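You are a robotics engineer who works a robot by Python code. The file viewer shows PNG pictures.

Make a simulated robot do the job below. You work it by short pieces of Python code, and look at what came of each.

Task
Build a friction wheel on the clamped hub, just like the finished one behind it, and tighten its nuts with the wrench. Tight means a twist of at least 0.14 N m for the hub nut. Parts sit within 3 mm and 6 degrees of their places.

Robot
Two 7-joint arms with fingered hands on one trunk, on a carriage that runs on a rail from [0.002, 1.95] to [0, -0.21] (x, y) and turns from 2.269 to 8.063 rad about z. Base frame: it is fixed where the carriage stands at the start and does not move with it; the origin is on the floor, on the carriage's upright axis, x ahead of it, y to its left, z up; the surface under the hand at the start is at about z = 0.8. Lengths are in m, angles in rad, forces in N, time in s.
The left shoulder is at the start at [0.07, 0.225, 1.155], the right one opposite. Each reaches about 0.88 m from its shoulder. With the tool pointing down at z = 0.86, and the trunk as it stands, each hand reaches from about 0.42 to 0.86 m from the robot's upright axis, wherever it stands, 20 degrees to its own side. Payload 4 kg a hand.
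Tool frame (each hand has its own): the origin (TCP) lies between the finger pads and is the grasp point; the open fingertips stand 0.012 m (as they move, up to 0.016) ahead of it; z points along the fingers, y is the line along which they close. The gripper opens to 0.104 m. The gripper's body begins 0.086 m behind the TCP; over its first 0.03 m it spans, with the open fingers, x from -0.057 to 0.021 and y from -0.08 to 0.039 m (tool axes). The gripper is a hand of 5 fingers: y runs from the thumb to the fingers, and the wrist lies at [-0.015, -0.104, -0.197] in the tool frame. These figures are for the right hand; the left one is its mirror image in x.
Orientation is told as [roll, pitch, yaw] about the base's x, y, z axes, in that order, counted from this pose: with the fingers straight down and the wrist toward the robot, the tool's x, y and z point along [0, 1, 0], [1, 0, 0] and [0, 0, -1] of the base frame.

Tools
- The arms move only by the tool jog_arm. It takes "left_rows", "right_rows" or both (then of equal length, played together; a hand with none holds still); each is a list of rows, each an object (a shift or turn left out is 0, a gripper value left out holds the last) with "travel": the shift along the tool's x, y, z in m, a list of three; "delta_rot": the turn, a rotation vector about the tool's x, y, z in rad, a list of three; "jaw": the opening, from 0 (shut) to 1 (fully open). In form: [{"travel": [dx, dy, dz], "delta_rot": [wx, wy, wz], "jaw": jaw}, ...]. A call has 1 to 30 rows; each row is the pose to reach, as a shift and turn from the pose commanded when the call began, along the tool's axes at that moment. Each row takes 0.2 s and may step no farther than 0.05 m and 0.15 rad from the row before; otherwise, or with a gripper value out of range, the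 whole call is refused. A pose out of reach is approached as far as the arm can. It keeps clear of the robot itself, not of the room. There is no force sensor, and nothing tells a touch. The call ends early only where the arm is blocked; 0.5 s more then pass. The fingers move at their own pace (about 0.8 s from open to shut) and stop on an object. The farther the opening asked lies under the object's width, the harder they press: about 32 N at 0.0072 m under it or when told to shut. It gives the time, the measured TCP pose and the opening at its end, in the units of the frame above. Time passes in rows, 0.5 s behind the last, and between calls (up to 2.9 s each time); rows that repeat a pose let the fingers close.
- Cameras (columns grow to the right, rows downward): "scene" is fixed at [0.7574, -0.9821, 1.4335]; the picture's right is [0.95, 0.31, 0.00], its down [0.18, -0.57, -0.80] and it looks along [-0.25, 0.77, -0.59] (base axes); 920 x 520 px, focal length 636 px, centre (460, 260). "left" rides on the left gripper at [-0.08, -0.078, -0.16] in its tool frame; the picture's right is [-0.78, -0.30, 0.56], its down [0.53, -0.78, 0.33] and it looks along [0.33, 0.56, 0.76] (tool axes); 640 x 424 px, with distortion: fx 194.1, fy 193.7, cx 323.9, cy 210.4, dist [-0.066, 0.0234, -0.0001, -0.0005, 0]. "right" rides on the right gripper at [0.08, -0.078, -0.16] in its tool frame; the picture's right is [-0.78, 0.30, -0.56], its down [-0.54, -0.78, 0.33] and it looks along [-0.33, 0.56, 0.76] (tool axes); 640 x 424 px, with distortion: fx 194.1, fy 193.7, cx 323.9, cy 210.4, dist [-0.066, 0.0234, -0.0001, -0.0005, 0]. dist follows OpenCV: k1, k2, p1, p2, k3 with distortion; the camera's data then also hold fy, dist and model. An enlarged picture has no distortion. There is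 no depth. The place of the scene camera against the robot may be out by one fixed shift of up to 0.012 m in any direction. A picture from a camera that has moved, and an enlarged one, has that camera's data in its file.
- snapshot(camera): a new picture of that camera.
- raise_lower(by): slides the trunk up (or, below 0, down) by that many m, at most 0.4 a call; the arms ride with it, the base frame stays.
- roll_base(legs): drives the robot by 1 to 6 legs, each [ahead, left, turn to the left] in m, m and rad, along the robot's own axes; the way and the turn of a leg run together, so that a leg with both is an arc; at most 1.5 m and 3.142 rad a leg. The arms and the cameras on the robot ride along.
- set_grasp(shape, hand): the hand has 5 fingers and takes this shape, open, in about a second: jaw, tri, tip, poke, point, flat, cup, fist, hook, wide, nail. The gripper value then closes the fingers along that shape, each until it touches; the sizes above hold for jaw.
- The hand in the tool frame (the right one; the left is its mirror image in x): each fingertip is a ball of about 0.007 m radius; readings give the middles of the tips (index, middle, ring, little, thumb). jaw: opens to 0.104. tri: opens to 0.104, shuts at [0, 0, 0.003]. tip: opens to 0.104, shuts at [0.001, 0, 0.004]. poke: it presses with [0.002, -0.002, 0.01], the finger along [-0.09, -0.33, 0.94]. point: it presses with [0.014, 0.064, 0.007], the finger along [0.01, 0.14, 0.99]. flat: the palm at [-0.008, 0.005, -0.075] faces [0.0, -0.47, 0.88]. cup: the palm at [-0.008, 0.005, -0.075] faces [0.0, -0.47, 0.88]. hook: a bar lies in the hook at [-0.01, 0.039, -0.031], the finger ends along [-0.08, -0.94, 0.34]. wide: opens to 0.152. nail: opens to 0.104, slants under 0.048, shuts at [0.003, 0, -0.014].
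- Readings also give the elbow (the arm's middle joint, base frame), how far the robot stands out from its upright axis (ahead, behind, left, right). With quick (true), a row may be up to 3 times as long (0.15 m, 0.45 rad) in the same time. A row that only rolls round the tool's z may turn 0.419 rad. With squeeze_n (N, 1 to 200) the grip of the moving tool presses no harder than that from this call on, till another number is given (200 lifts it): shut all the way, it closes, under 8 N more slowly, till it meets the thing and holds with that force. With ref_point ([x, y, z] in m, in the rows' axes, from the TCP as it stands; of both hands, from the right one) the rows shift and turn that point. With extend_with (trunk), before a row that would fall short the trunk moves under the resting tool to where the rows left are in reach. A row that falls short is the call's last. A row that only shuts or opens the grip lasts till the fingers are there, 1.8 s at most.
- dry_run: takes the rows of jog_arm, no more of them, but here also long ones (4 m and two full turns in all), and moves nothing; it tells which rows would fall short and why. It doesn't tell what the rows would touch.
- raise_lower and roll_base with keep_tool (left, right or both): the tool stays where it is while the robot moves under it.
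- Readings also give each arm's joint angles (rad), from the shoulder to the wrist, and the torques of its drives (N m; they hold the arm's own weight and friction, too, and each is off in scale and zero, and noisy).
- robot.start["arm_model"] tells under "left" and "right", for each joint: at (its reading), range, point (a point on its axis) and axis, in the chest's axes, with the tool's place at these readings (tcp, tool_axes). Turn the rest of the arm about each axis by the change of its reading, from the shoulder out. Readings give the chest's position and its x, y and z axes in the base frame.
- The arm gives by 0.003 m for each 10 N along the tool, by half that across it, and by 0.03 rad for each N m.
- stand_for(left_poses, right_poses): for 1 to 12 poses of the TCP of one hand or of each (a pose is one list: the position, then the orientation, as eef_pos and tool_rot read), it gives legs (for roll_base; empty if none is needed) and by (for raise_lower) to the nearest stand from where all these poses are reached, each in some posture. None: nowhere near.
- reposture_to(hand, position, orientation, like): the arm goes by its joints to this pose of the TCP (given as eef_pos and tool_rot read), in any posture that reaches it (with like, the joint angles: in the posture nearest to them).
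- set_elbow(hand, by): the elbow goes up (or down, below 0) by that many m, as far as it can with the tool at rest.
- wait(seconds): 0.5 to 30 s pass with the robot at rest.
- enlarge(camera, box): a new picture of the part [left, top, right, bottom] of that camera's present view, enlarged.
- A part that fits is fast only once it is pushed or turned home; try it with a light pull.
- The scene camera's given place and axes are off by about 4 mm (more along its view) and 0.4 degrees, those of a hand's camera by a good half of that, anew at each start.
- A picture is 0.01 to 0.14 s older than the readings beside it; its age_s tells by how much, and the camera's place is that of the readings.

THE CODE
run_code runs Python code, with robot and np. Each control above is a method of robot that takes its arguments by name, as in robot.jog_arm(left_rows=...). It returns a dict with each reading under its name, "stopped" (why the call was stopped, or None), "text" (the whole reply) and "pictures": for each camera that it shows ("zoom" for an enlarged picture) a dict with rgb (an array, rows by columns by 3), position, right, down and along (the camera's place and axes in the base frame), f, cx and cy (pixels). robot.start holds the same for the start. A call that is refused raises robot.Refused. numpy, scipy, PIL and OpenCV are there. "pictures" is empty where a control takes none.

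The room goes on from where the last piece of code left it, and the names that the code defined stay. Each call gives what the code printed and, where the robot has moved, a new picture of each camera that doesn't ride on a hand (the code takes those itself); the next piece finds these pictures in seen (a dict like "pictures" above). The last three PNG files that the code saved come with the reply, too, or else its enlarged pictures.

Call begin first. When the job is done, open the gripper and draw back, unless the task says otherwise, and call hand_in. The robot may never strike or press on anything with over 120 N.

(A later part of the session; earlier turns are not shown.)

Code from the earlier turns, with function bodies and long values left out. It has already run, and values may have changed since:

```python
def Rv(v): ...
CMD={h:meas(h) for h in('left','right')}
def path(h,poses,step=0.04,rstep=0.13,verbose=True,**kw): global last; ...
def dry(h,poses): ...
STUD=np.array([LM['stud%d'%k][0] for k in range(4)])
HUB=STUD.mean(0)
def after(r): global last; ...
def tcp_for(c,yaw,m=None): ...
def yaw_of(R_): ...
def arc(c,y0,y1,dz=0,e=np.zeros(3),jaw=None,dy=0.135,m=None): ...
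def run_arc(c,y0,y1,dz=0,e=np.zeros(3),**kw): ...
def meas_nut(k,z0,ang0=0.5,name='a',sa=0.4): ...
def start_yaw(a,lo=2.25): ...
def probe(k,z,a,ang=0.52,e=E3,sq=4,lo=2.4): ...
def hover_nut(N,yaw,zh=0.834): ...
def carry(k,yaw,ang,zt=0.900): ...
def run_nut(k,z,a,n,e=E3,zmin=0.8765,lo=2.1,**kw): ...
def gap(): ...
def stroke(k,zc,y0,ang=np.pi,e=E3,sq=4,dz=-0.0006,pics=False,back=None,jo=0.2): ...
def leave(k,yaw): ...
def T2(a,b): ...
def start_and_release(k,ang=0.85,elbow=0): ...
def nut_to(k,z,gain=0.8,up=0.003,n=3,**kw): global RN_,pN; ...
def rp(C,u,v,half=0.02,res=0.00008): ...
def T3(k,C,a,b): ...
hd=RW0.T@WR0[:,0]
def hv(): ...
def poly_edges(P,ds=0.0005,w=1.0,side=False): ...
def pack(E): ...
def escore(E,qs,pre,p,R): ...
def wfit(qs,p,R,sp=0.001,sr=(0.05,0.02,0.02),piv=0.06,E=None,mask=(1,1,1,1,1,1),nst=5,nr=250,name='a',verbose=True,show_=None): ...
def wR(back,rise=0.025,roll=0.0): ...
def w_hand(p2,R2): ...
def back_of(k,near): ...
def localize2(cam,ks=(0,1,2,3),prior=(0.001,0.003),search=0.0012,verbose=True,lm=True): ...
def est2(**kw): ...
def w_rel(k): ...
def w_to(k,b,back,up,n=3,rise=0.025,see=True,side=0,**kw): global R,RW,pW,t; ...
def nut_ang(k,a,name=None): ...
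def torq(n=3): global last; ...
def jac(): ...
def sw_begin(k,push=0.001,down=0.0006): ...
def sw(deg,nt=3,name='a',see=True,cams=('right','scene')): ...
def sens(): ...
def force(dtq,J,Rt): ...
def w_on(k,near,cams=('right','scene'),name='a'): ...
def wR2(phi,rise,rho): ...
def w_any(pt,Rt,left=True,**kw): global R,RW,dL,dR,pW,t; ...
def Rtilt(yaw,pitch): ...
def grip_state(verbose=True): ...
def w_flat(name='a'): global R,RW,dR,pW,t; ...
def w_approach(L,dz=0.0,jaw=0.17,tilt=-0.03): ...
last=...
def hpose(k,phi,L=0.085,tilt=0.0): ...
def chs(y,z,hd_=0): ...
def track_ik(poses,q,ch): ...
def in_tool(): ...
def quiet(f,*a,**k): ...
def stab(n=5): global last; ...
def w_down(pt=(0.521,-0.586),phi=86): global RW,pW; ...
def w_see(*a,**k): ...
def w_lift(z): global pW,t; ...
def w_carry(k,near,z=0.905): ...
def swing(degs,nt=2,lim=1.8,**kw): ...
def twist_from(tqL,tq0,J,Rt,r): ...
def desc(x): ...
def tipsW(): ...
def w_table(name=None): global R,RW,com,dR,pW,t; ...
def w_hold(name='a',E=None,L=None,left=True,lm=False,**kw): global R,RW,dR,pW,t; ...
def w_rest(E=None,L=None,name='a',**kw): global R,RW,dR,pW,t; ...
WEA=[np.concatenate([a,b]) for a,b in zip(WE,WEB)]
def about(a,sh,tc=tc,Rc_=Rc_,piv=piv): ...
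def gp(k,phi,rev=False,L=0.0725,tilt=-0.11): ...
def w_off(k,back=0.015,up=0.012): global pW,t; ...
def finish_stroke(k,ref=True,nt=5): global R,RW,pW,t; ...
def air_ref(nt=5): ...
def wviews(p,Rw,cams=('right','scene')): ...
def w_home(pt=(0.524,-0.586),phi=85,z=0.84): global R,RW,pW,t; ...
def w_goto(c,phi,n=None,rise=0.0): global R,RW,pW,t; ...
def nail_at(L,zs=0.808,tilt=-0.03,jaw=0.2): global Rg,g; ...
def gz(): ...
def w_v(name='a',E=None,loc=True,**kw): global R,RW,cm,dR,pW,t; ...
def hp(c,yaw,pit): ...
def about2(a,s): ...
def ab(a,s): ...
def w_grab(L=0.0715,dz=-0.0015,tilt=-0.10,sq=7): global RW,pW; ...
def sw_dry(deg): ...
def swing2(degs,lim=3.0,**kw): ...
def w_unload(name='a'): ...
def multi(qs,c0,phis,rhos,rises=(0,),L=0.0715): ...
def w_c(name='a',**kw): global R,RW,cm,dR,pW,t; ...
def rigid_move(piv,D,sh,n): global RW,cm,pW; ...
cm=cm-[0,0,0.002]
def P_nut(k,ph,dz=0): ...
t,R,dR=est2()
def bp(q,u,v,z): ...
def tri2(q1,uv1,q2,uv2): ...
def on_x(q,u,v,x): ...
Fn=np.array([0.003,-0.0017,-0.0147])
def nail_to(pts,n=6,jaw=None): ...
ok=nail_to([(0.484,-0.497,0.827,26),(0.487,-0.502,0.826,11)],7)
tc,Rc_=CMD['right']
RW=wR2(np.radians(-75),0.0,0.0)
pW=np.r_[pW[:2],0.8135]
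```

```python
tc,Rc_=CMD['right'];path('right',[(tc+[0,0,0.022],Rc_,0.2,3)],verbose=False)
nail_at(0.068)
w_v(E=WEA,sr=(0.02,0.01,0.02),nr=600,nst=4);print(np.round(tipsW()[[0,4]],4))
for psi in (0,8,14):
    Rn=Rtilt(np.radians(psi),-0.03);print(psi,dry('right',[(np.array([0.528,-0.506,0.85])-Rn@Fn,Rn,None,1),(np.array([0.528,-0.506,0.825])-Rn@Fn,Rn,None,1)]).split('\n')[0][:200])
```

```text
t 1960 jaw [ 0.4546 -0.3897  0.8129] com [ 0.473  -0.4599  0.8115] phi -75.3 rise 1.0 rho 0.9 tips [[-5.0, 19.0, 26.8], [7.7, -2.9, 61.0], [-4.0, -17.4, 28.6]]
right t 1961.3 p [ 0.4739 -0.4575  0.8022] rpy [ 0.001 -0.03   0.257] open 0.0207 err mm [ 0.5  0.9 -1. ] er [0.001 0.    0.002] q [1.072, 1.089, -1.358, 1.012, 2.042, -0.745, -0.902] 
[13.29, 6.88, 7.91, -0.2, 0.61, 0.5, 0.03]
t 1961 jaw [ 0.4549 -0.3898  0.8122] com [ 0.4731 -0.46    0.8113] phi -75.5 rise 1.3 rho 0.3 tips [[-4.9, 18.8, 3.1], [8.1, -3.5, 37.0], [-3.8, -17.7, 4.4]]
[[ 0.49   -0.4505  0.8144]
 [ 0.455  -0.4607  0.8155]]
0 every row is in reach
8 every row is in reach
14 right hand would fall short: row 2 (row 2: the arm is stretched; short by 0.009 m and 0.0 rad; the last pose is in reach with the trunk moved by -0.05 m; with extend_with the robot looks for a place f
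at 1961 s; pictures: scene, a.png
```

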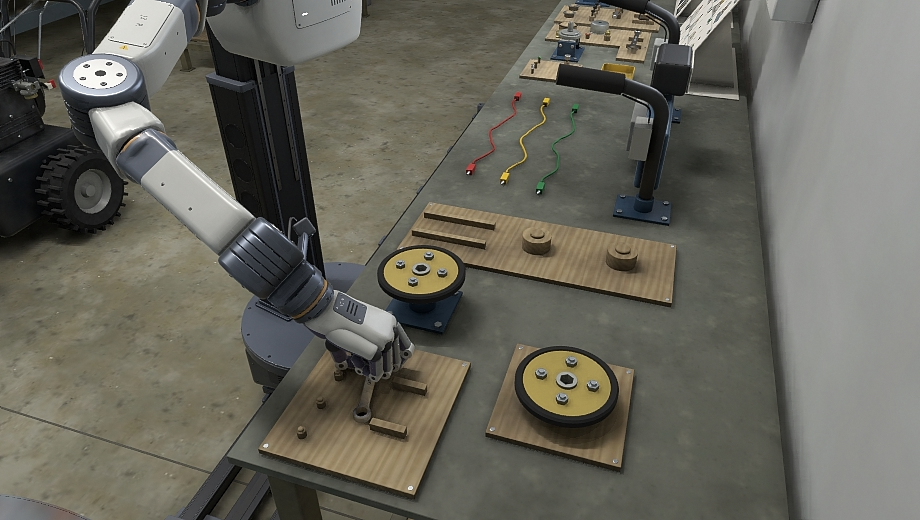

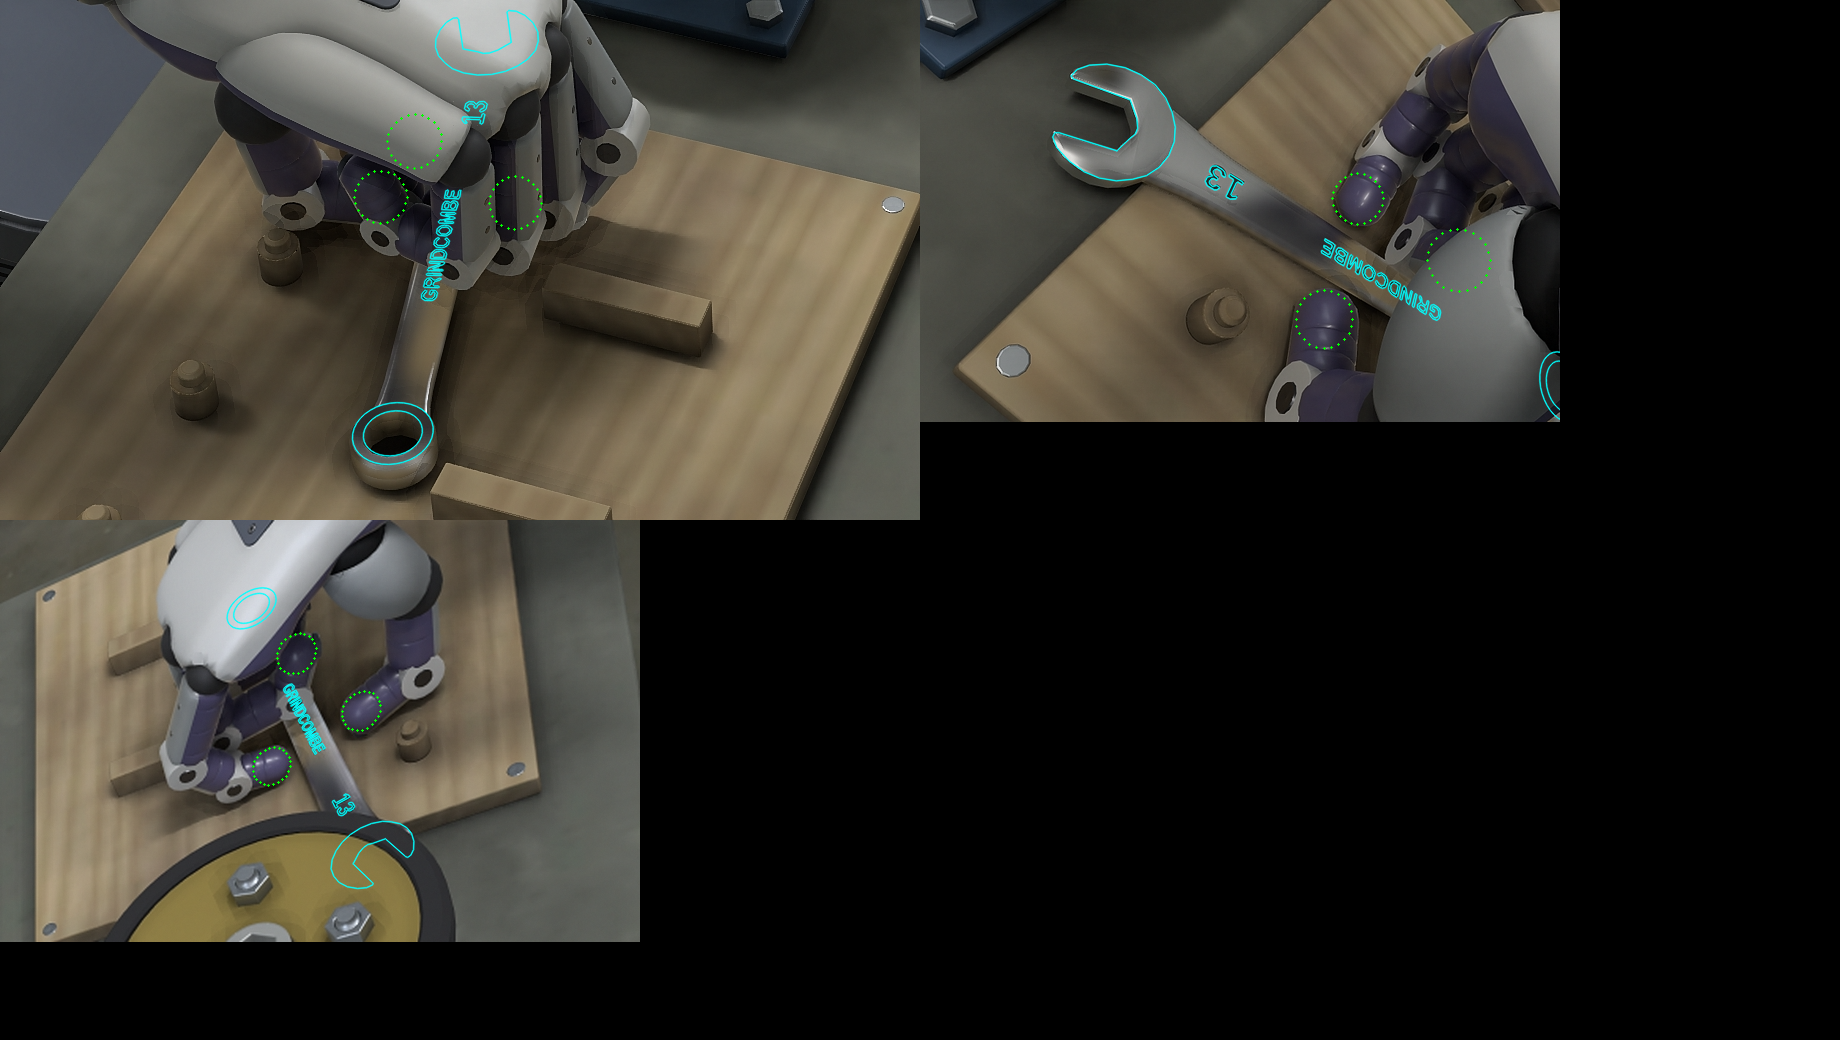

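```python
tc,Rc_=CMD['right']
path('right',[(tc,Rc_,0.0,1),(tc,Rc_,None,4)],squeeze_n=5)
path('right',[(tc+[0,0,0.009],Rc_,None,3)]);pW=pW+[0,0,0.007]
w_v(E=WEA,sr=(0.1,0.08,0.03),sp=0.0015,piv=0.068,nr=3000)
```

```text
right t 1963.2 p [ 0.4737 -0.4571  0.8036] rpy [ 0.001 -0.028  0.257] open 0.0078 err mm [0.3 1.3 0.4] er [0.    0.002 0.002] q [1.073, 1.091, -1.358, 1.014, 2.042, -0.745, -0.901] 
right t 1964.1 p [ 0.4731 -0.4562  0.8113] rpy [ 0.001 -0.028  0.257] open 0.0072 err mm [-0.3  2.2 -0.9] er [0.    0.002 0.002] q [1.119, 1.107, -1.414, 1.037, 2.061, -0.74, -0.888] 
t 1964 jaw [ 0.4536 -0.3891  0.815 ] com [ 0.4696 -0.4598  0.8183] phi -77.2 rise 4.7 rho -3.3 tips [[-4.3, 13.7, 4.5], [11.7, -3.3, 46.2], [-3.0, -10.7, 4.7]]
at 1964 s; pictures: scene, a.png
```

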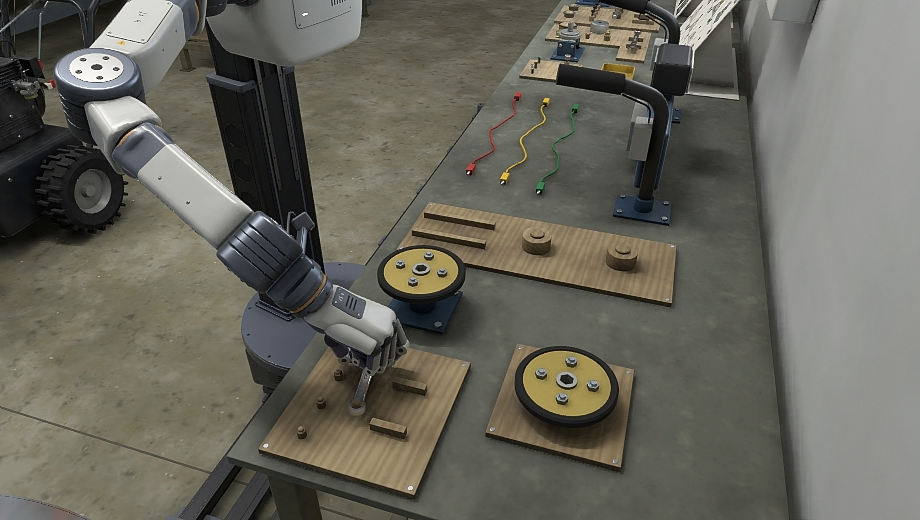

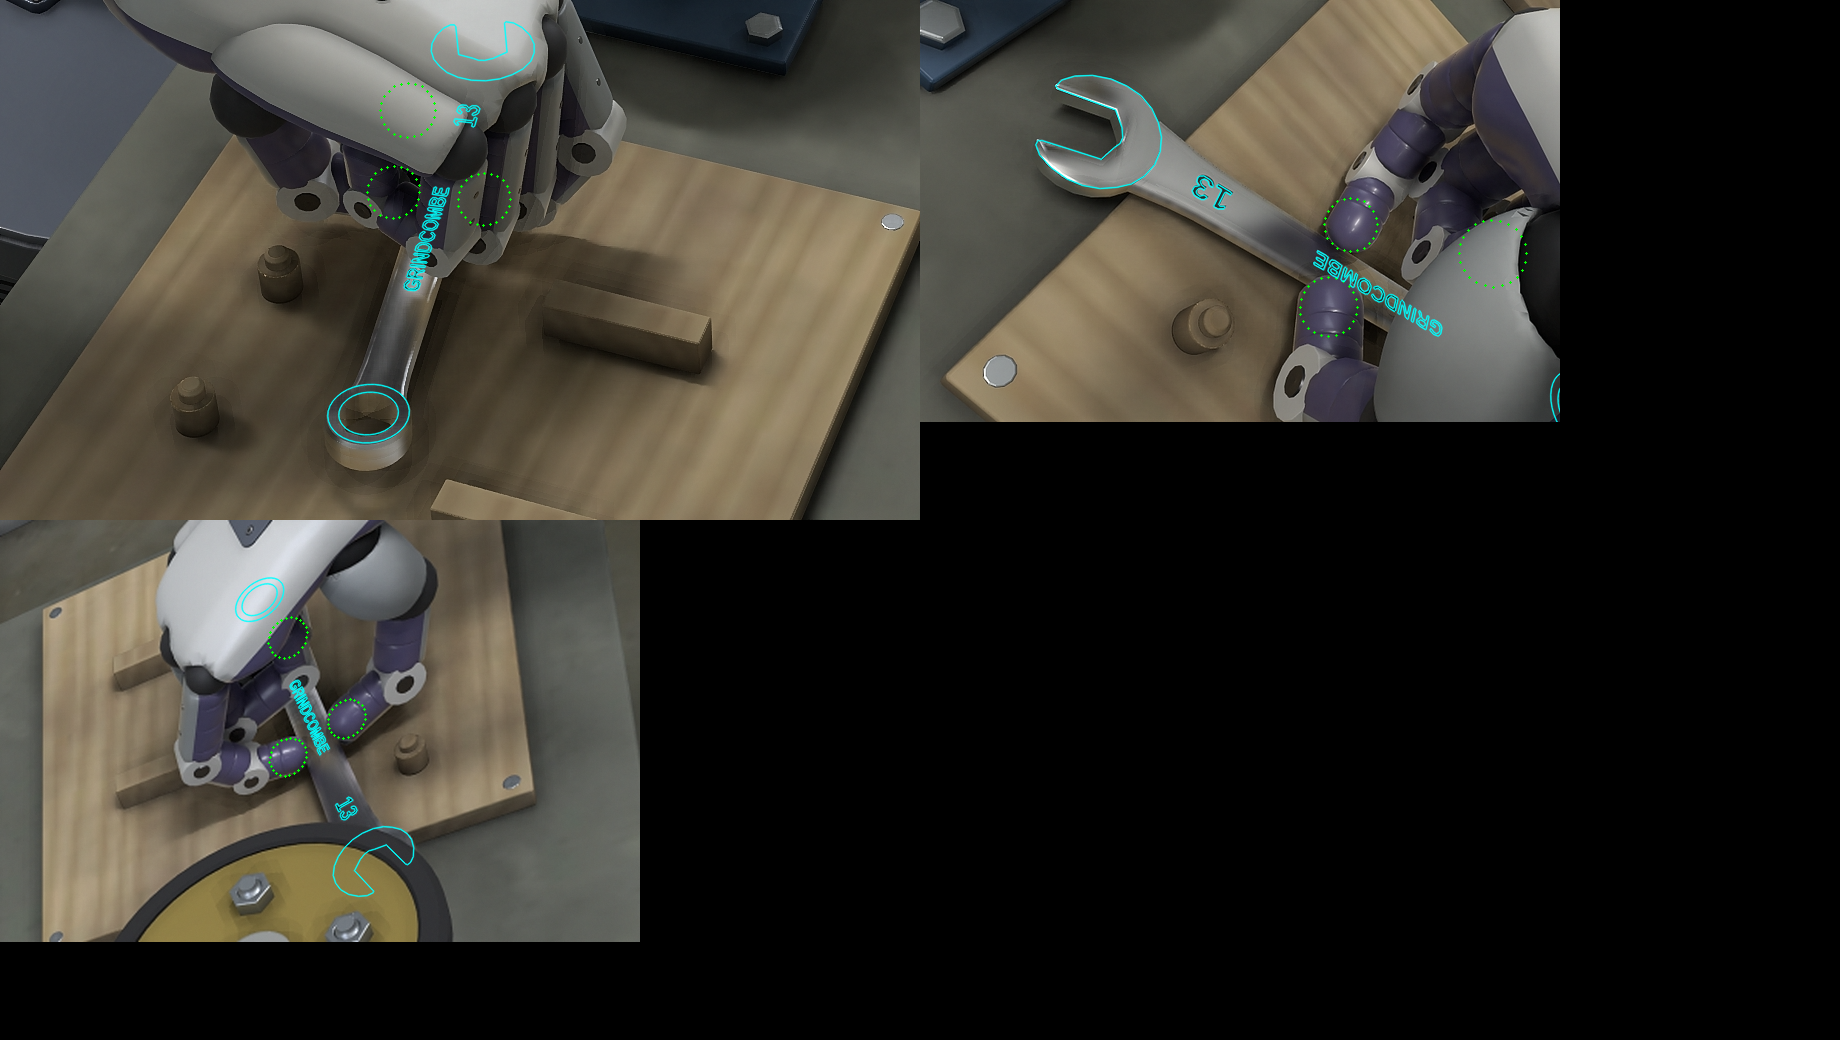

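```python
tc,Rc_=CMD['right']
path('right',[(tc+[0,-0.003,0.026],Rc_,None,5)]);pW=pW+[0,-0.003,0.024];RW=Rv(np.cross(RW@hd,[0,0,1])*0.03)@RW
w_v(E=WEA,sr=(0.1,0.1,0.03),sp=0.0015,piv=0.068,nr=3000)
```

```text
right t 1965.5 p [ 0.4735 -0.461   0.8382] rpy [ 0.001 -0.03   0.257] open 0.0072 err mm [0.1 0.4 0. ] er [0.001 0.    0.002] q [1.161, 1.134, -1.405, 1.068, 2.026, -0.784, -0.845] 
t 1966 jaw [ 0.4536 -0.393   0.8407] com [ 0.4693 -0.4638  0.8446] phi -77.3 rise 5.1 rho -3.7 tips [[-4.4, 13.5, 4.9], [11.9, -3.8, 46.4], [-3.0, -11.0, 4.9]]
at 1966 s; pictures: scene, a.png
```

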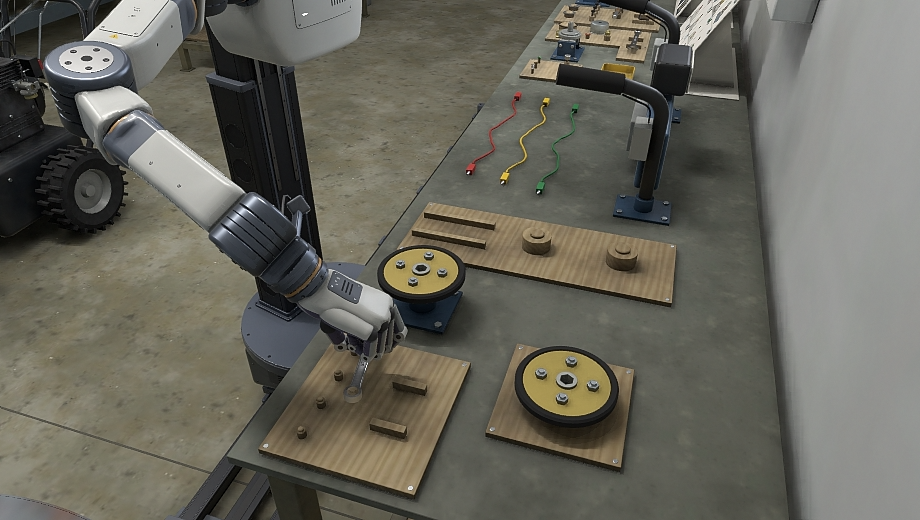

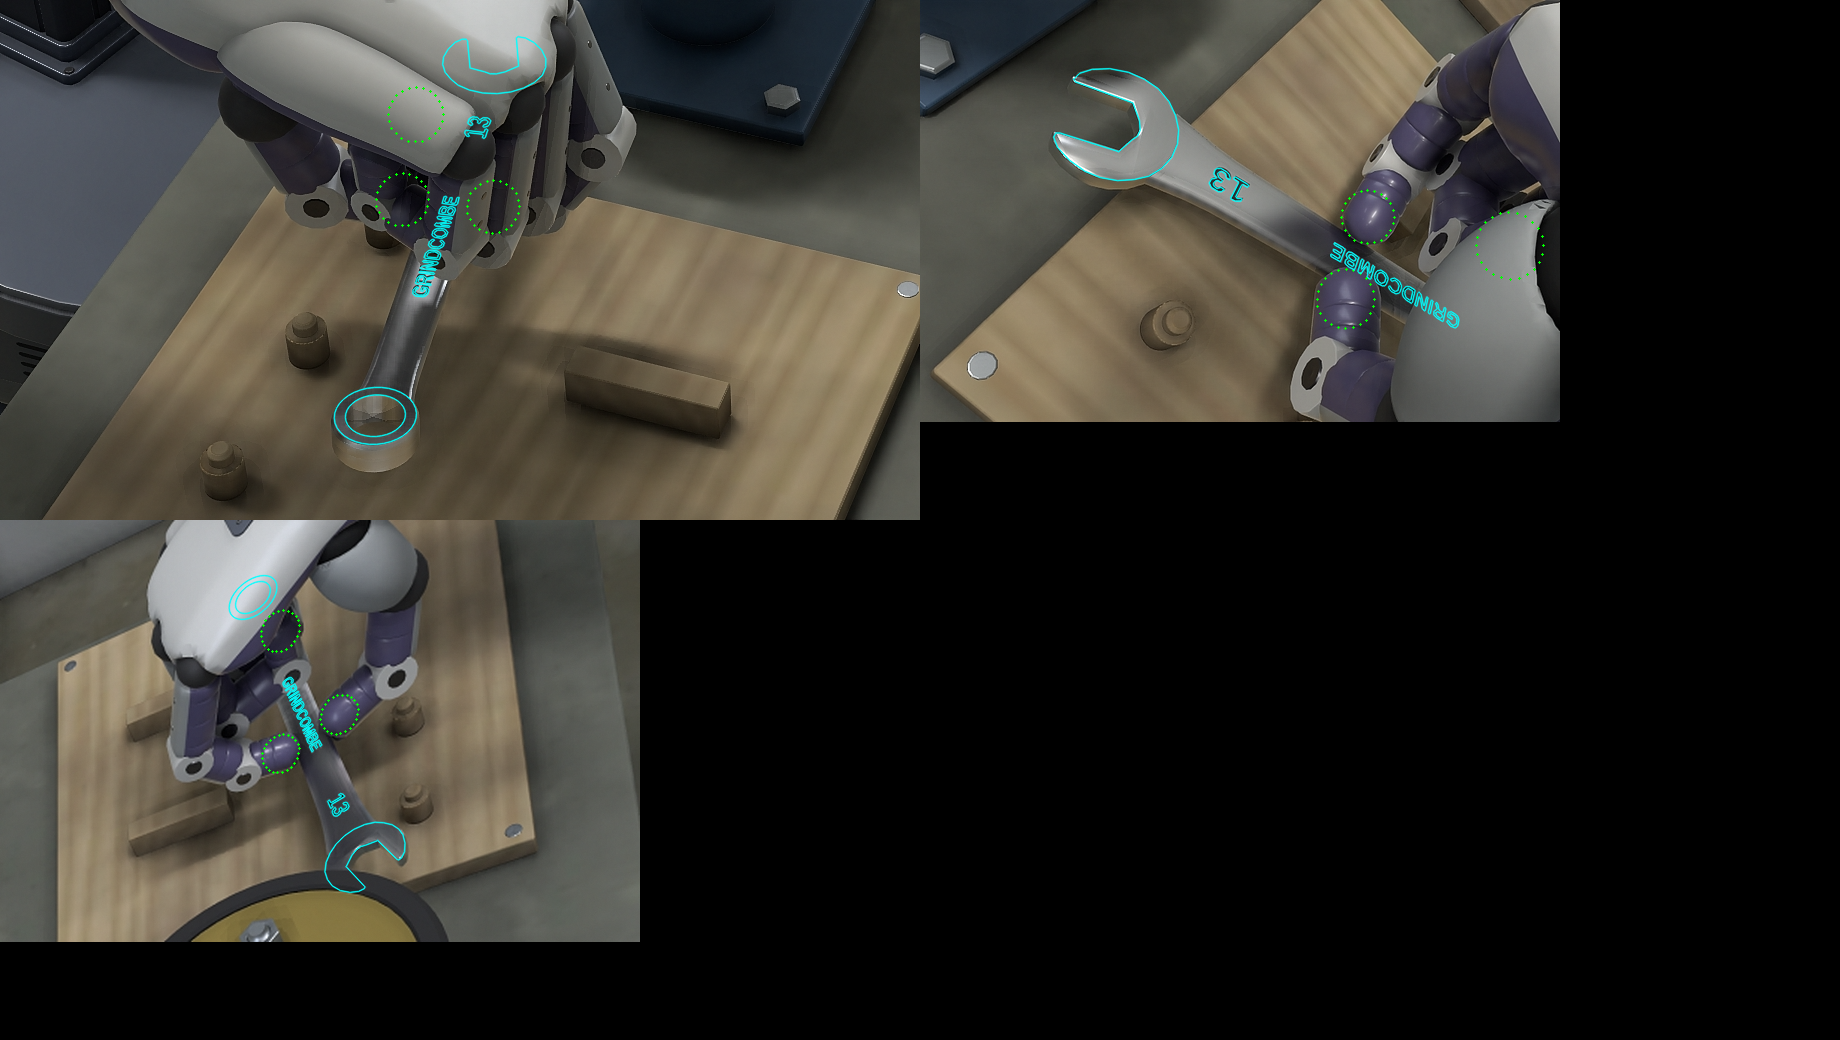

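```python
ok=nail_to([(0.528,-0.506,0.846,-1)],12)
if ok:
    RW=wR2(np.radians(-93),np.radians(5),-0.06);pW=np.array([0.527,-0.506,0.8437])-RW@hd*0.069
    w_v(None,E=WEA,sr=(0.1,0.06,0.03),sp=0.0015,piv=0.068,nr=2000)
    if abs(cm[0]-0.528)<0.006 and abs(cm[1]+0.511)<0.006 and cm[2]>0.836:
        dz=cm[2]-0.8226;tc,Rc_=CMD['right']
        path('right',[(tc-[0,0,dz-0.004],Rc_,None,4),(tc-[0,0,dz],Rc_,None,3),(tc-[0,0,dz],Rc_,0.2,2)])
        RW=wR2(np.arctan2(*(RW@hd)[1::-1]),0,0);pW[2]=0.8249
        w_v(E=WEA)
```

```text
right t 1968.4 p [ 0.5306 -0.5085  0.8337] rpy [ 0.002 -0.027 -0.017] open 0.0072 err mm [-0.2  0.3 -0.3] er [0.002 0.003 0.001] q [1.22, 0.913, -1.403, 0.691, 1.941, -0.761, -0.684] 
t 1968 jaw [ 0.5308 -0.4374  0.8364] com [ 0.527  -0.5097  0.841 ] phi -92.9 rise 5.7 rho -3.6 tips [[-4.4, 13.6, 5.0], [12.3, -3.6, 46.4], [-2.9, -10.8, 5.0]]
right t 1971.2 p [ 0.5306 -0.5075  0.8154] rpy [ 0.001 -0.027 -0.017] open 0.0213 err mm [-0.2  1.3 -0.2] er [0.001 0.003 0.   ] q [1.182, 0.88, -1.377, 0.637, 1.96, -0.749, -0.737] 
t 1971 jaw [ 0.5312 -0.4376  0.824 ] com [ 0.5269 -0.51    0.8223] phi -93.5 rise 0.7 rho 1.8 tips [[-3.9, 21.6, 5.5], [7.1, -0.4, 39.1], [-4.3, -14.3, 6.1]]
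at 1971 s; pictures: scene, a.png
```

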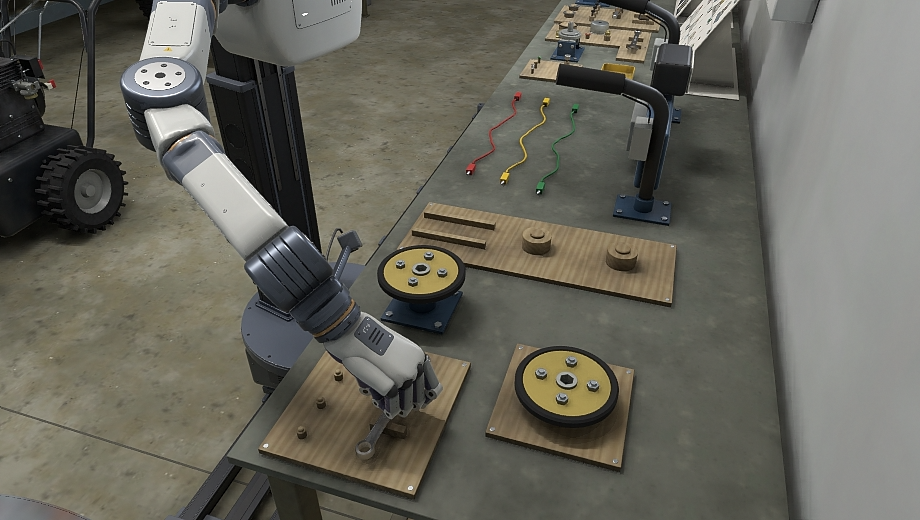

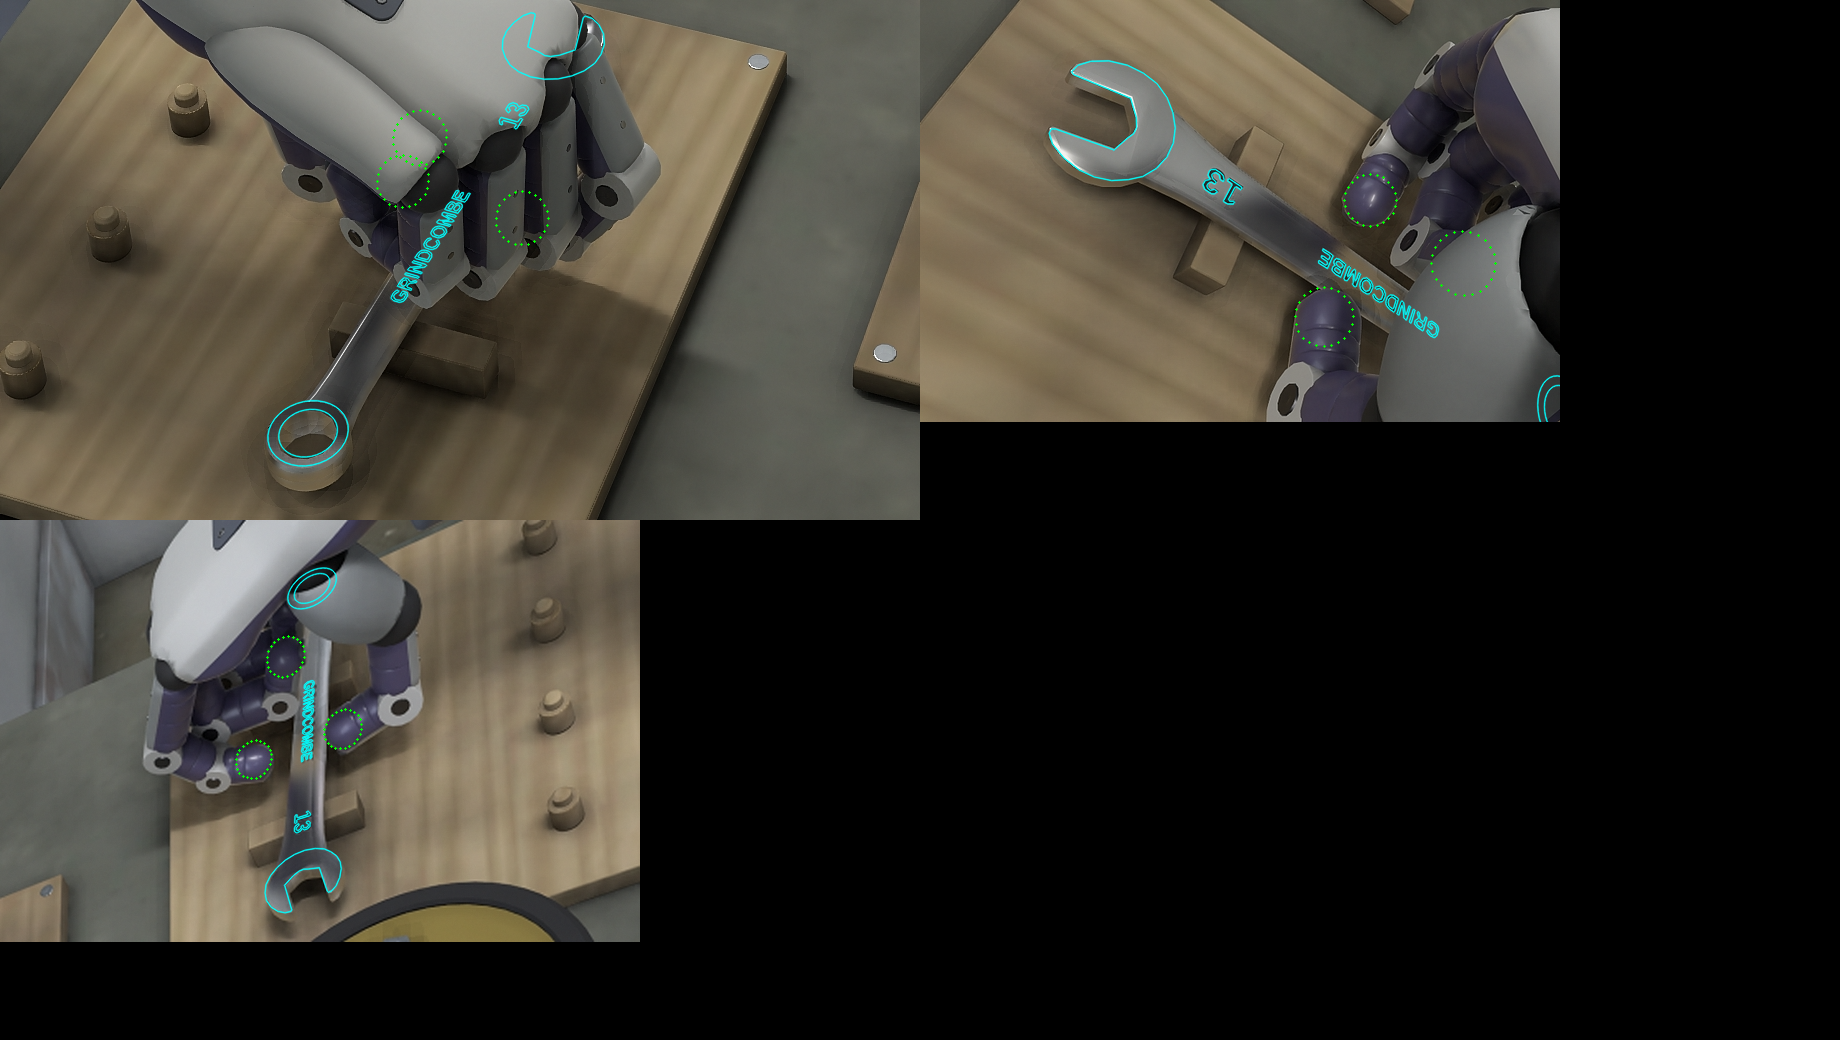

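```python
tc,Rc_=CMD['right'];path('right',[(tc+[-0.003,0,0.0],Rc_,0.25,2),(tc+[-0.003,0,0.055],Rc_,None,4)],verbose=False)
r=robot.set_grasp(shape='tri',hand='right');after(r)
Rg=Rtilt(np.radians(-3.5),-0.10)
path('right',[(np.r_[cm[0]+0.001,cm[1]+0.001,0.865],Rg,0.22,3),(np.r_[cm[0]+0.001,cm[1]+0.001,0.84],Rg,0.22,3)])
quiet(w_flat);gz();print(pW)
def clear(k,phi):
    h=np.array([np.cos(phi),np.sin(phi)]);s=np.array([-h[1],h[0]])
    return min(np.linalg.norm(STUD[k][:2]+L*h+d*s-HUB[:2]) for L,d in ((0.062,0.014),(0.079,0.014),(0.0705,-0.011),(0.062,0.028),(0.0705,-0.026)))-0.0645-0.008
print({p:round(clear(0,np.radians(p))*1000,1) for p in (281,251,221,200,180,160,140,120)})
print(dry('right',[(CMD['right'][0]+[0,0,0.07],CMD['right'][1],None,1),P_nut(0,221,0.03)]+[P_nut(0,ph) for ph in range(221,130,-15)]).split('\n')[0])
```

```text
right t 1975.5 p [ 0.528  -0.5081  0.8398] rpy [ 0.003 -0.104 -0.061] open 0.0261 err mm [ 0.1  0.9 -0.2] er [ 0.003 -0.004  0.   ] q [1.199, 0.998, -1.417, 0.838, 1.943, -0.642, -0.602] 
   t 1976 grip z 12.7 yaw 0.2 pitch 0.3 roll -5.2 tips [[62.2, 20.1, 12.7], [81.0, 21.1, 12.8], [71.3, -18.1, 10.3]]
[ 0.5306 -0.4375  0.8248]
{281: np.float64(-16.6), 251: np.float64(-0.1), 221: np.float64(13.9), 200: np.float64(19.6), 180: np.float64(22.6), 160: np.float64(22.9), 140: np.float64(20.7), 120: np.float64(14.1)}
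every row is in reach
at 1975 s; pictures: scene, a.png
```

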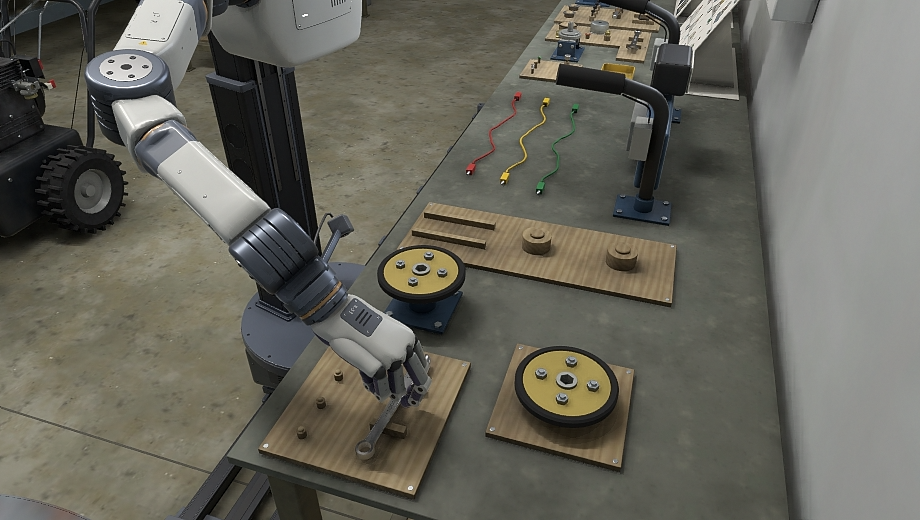

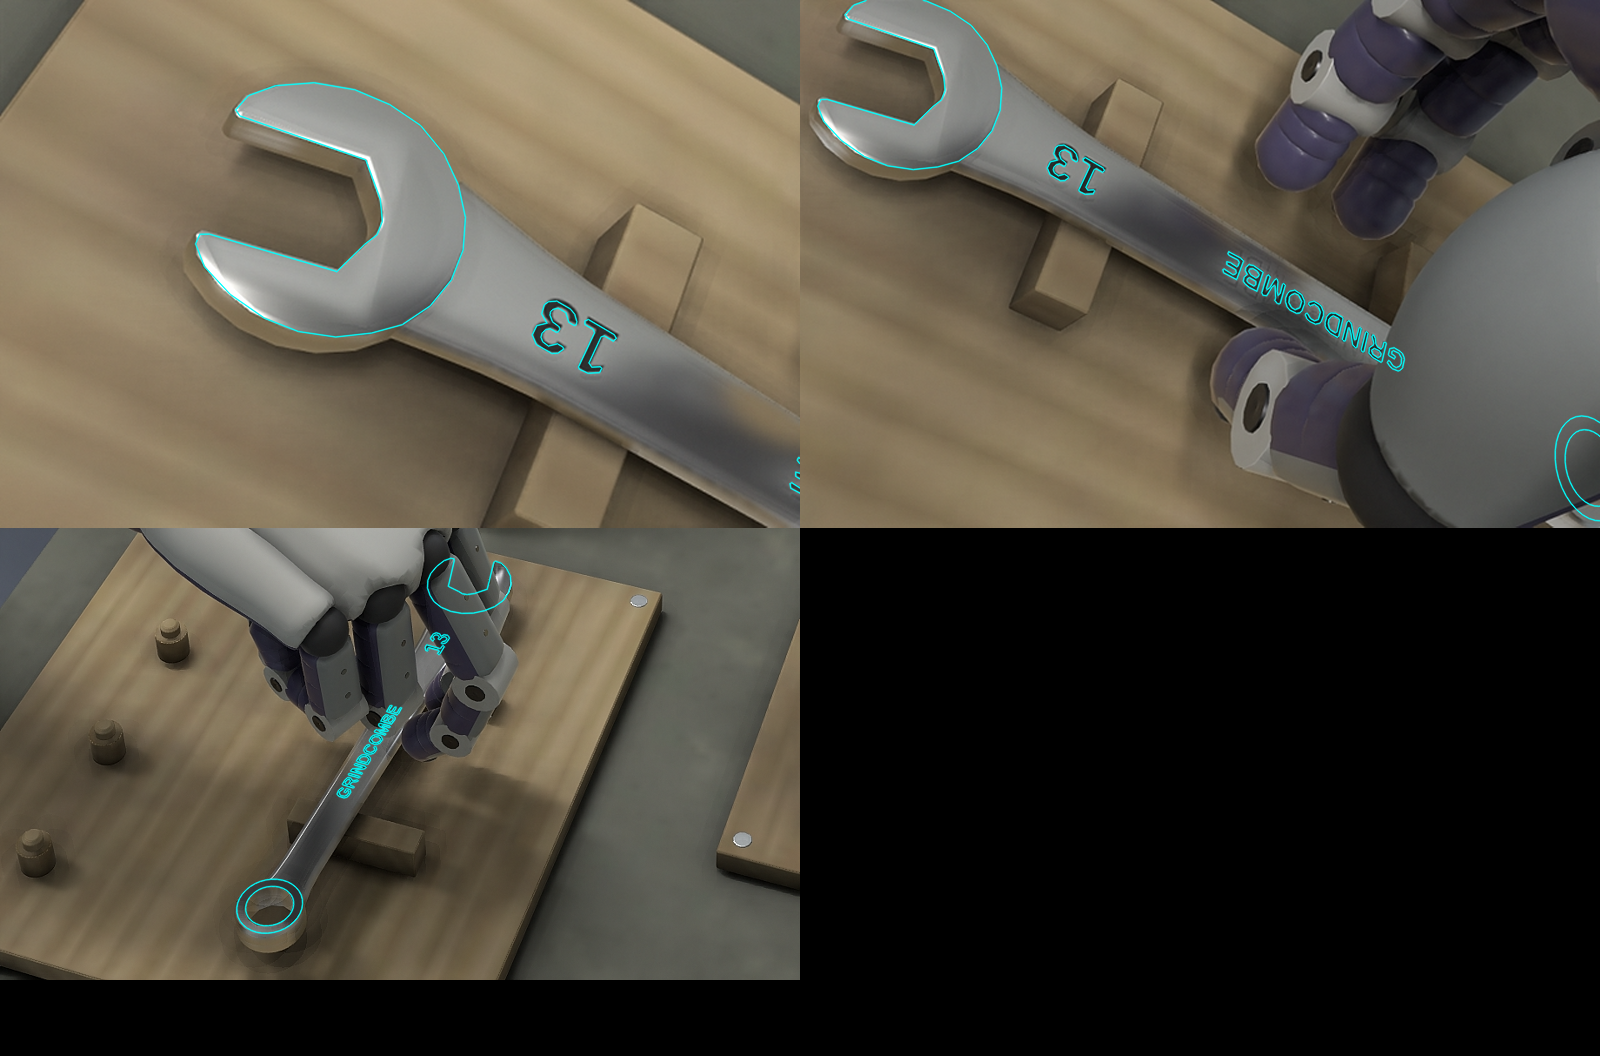

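```python
w_grab(L=0.0715,dz=-0.002,tilt=-0.10,sq=7)
```

```text
t 1977 grip z -0.4 yaw 0.2 pitch 0.2 roll -5.3 tips [[61.8, 18.8, -0.6], [80.0, 19.3, 0.3], [71.0, -16.7, -2.3]]
   t 1979 grip z -1.3 yaw 0.2 pitch 0.2 roll -5.2 tips [[62.5, 18.9, -1.5], [80.7, 19.4, -0.6], [71.7, -16.6, -3.2]]
   t 1981 grip z -1.4 yaw 1.0 pitch 0.2 roll -6.1 tips [[63.0, 14.1, -0.3], [81.3, 13.8, -0.3], [71.0, -10.2, -2.5]]
opening 0.0155
at 1981 s; pictures: scene, a.png
```

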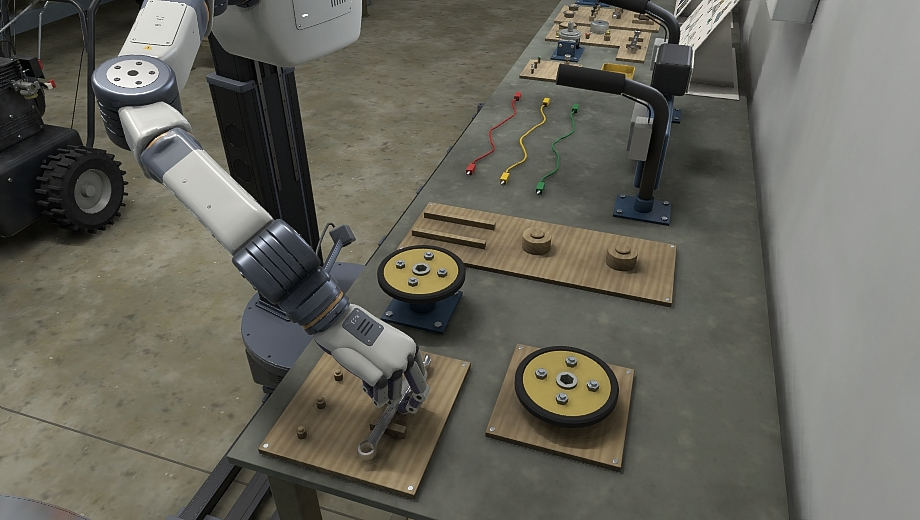

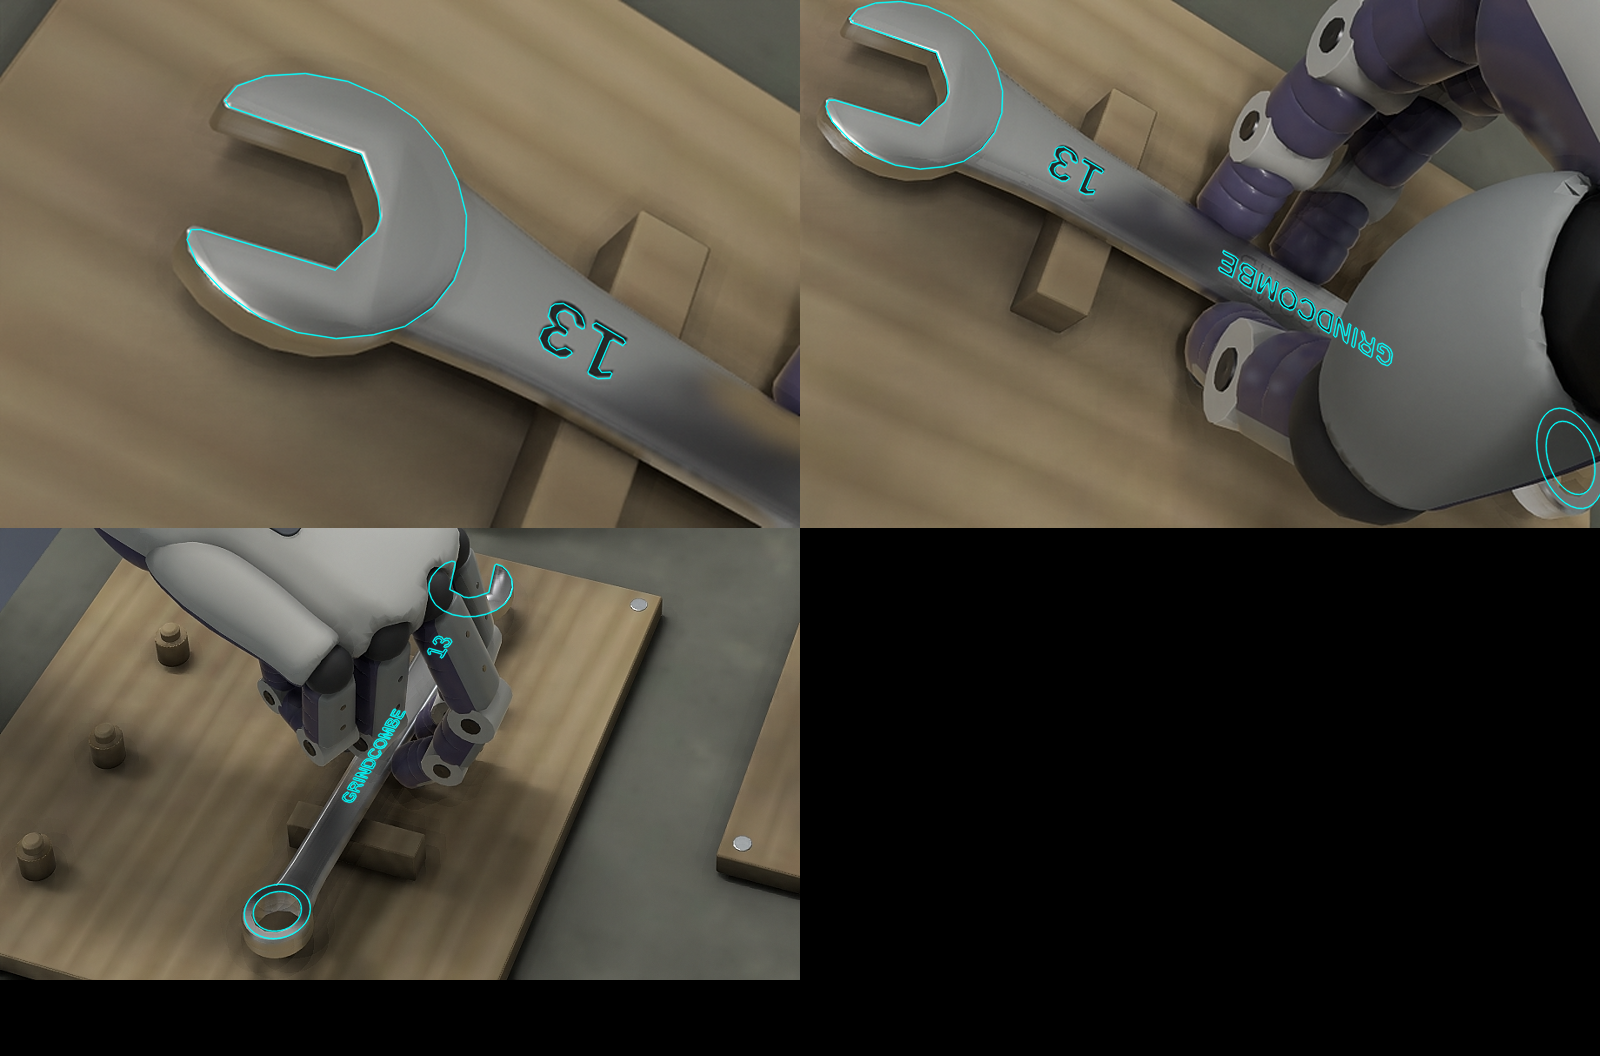

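```python
tc,Rc_=CMD['right']
path('right',[(tc,Rc_,0.0,1),(tc,Rc_,None,1),(tc+[0,0,0.006],Rc_,None,3)],squeeze_n=8,verbose=False);pW=pW+[0,0,0.006]
quiet(w_flat);gz();print(pW,last['right_opening'])
```

```text
t 1982 grip z -0.7 yaw 1.4 pitch 1.9 roll -5.8 tips [[63.1, 14.2, 0.1], [79.2, 14.2, 0.2], [70.8, -10.0, -1.7]]
[ 0.5306 -0.4375  0.8275] 0.0133
at 1982 s; pictures: scene, a.png
```

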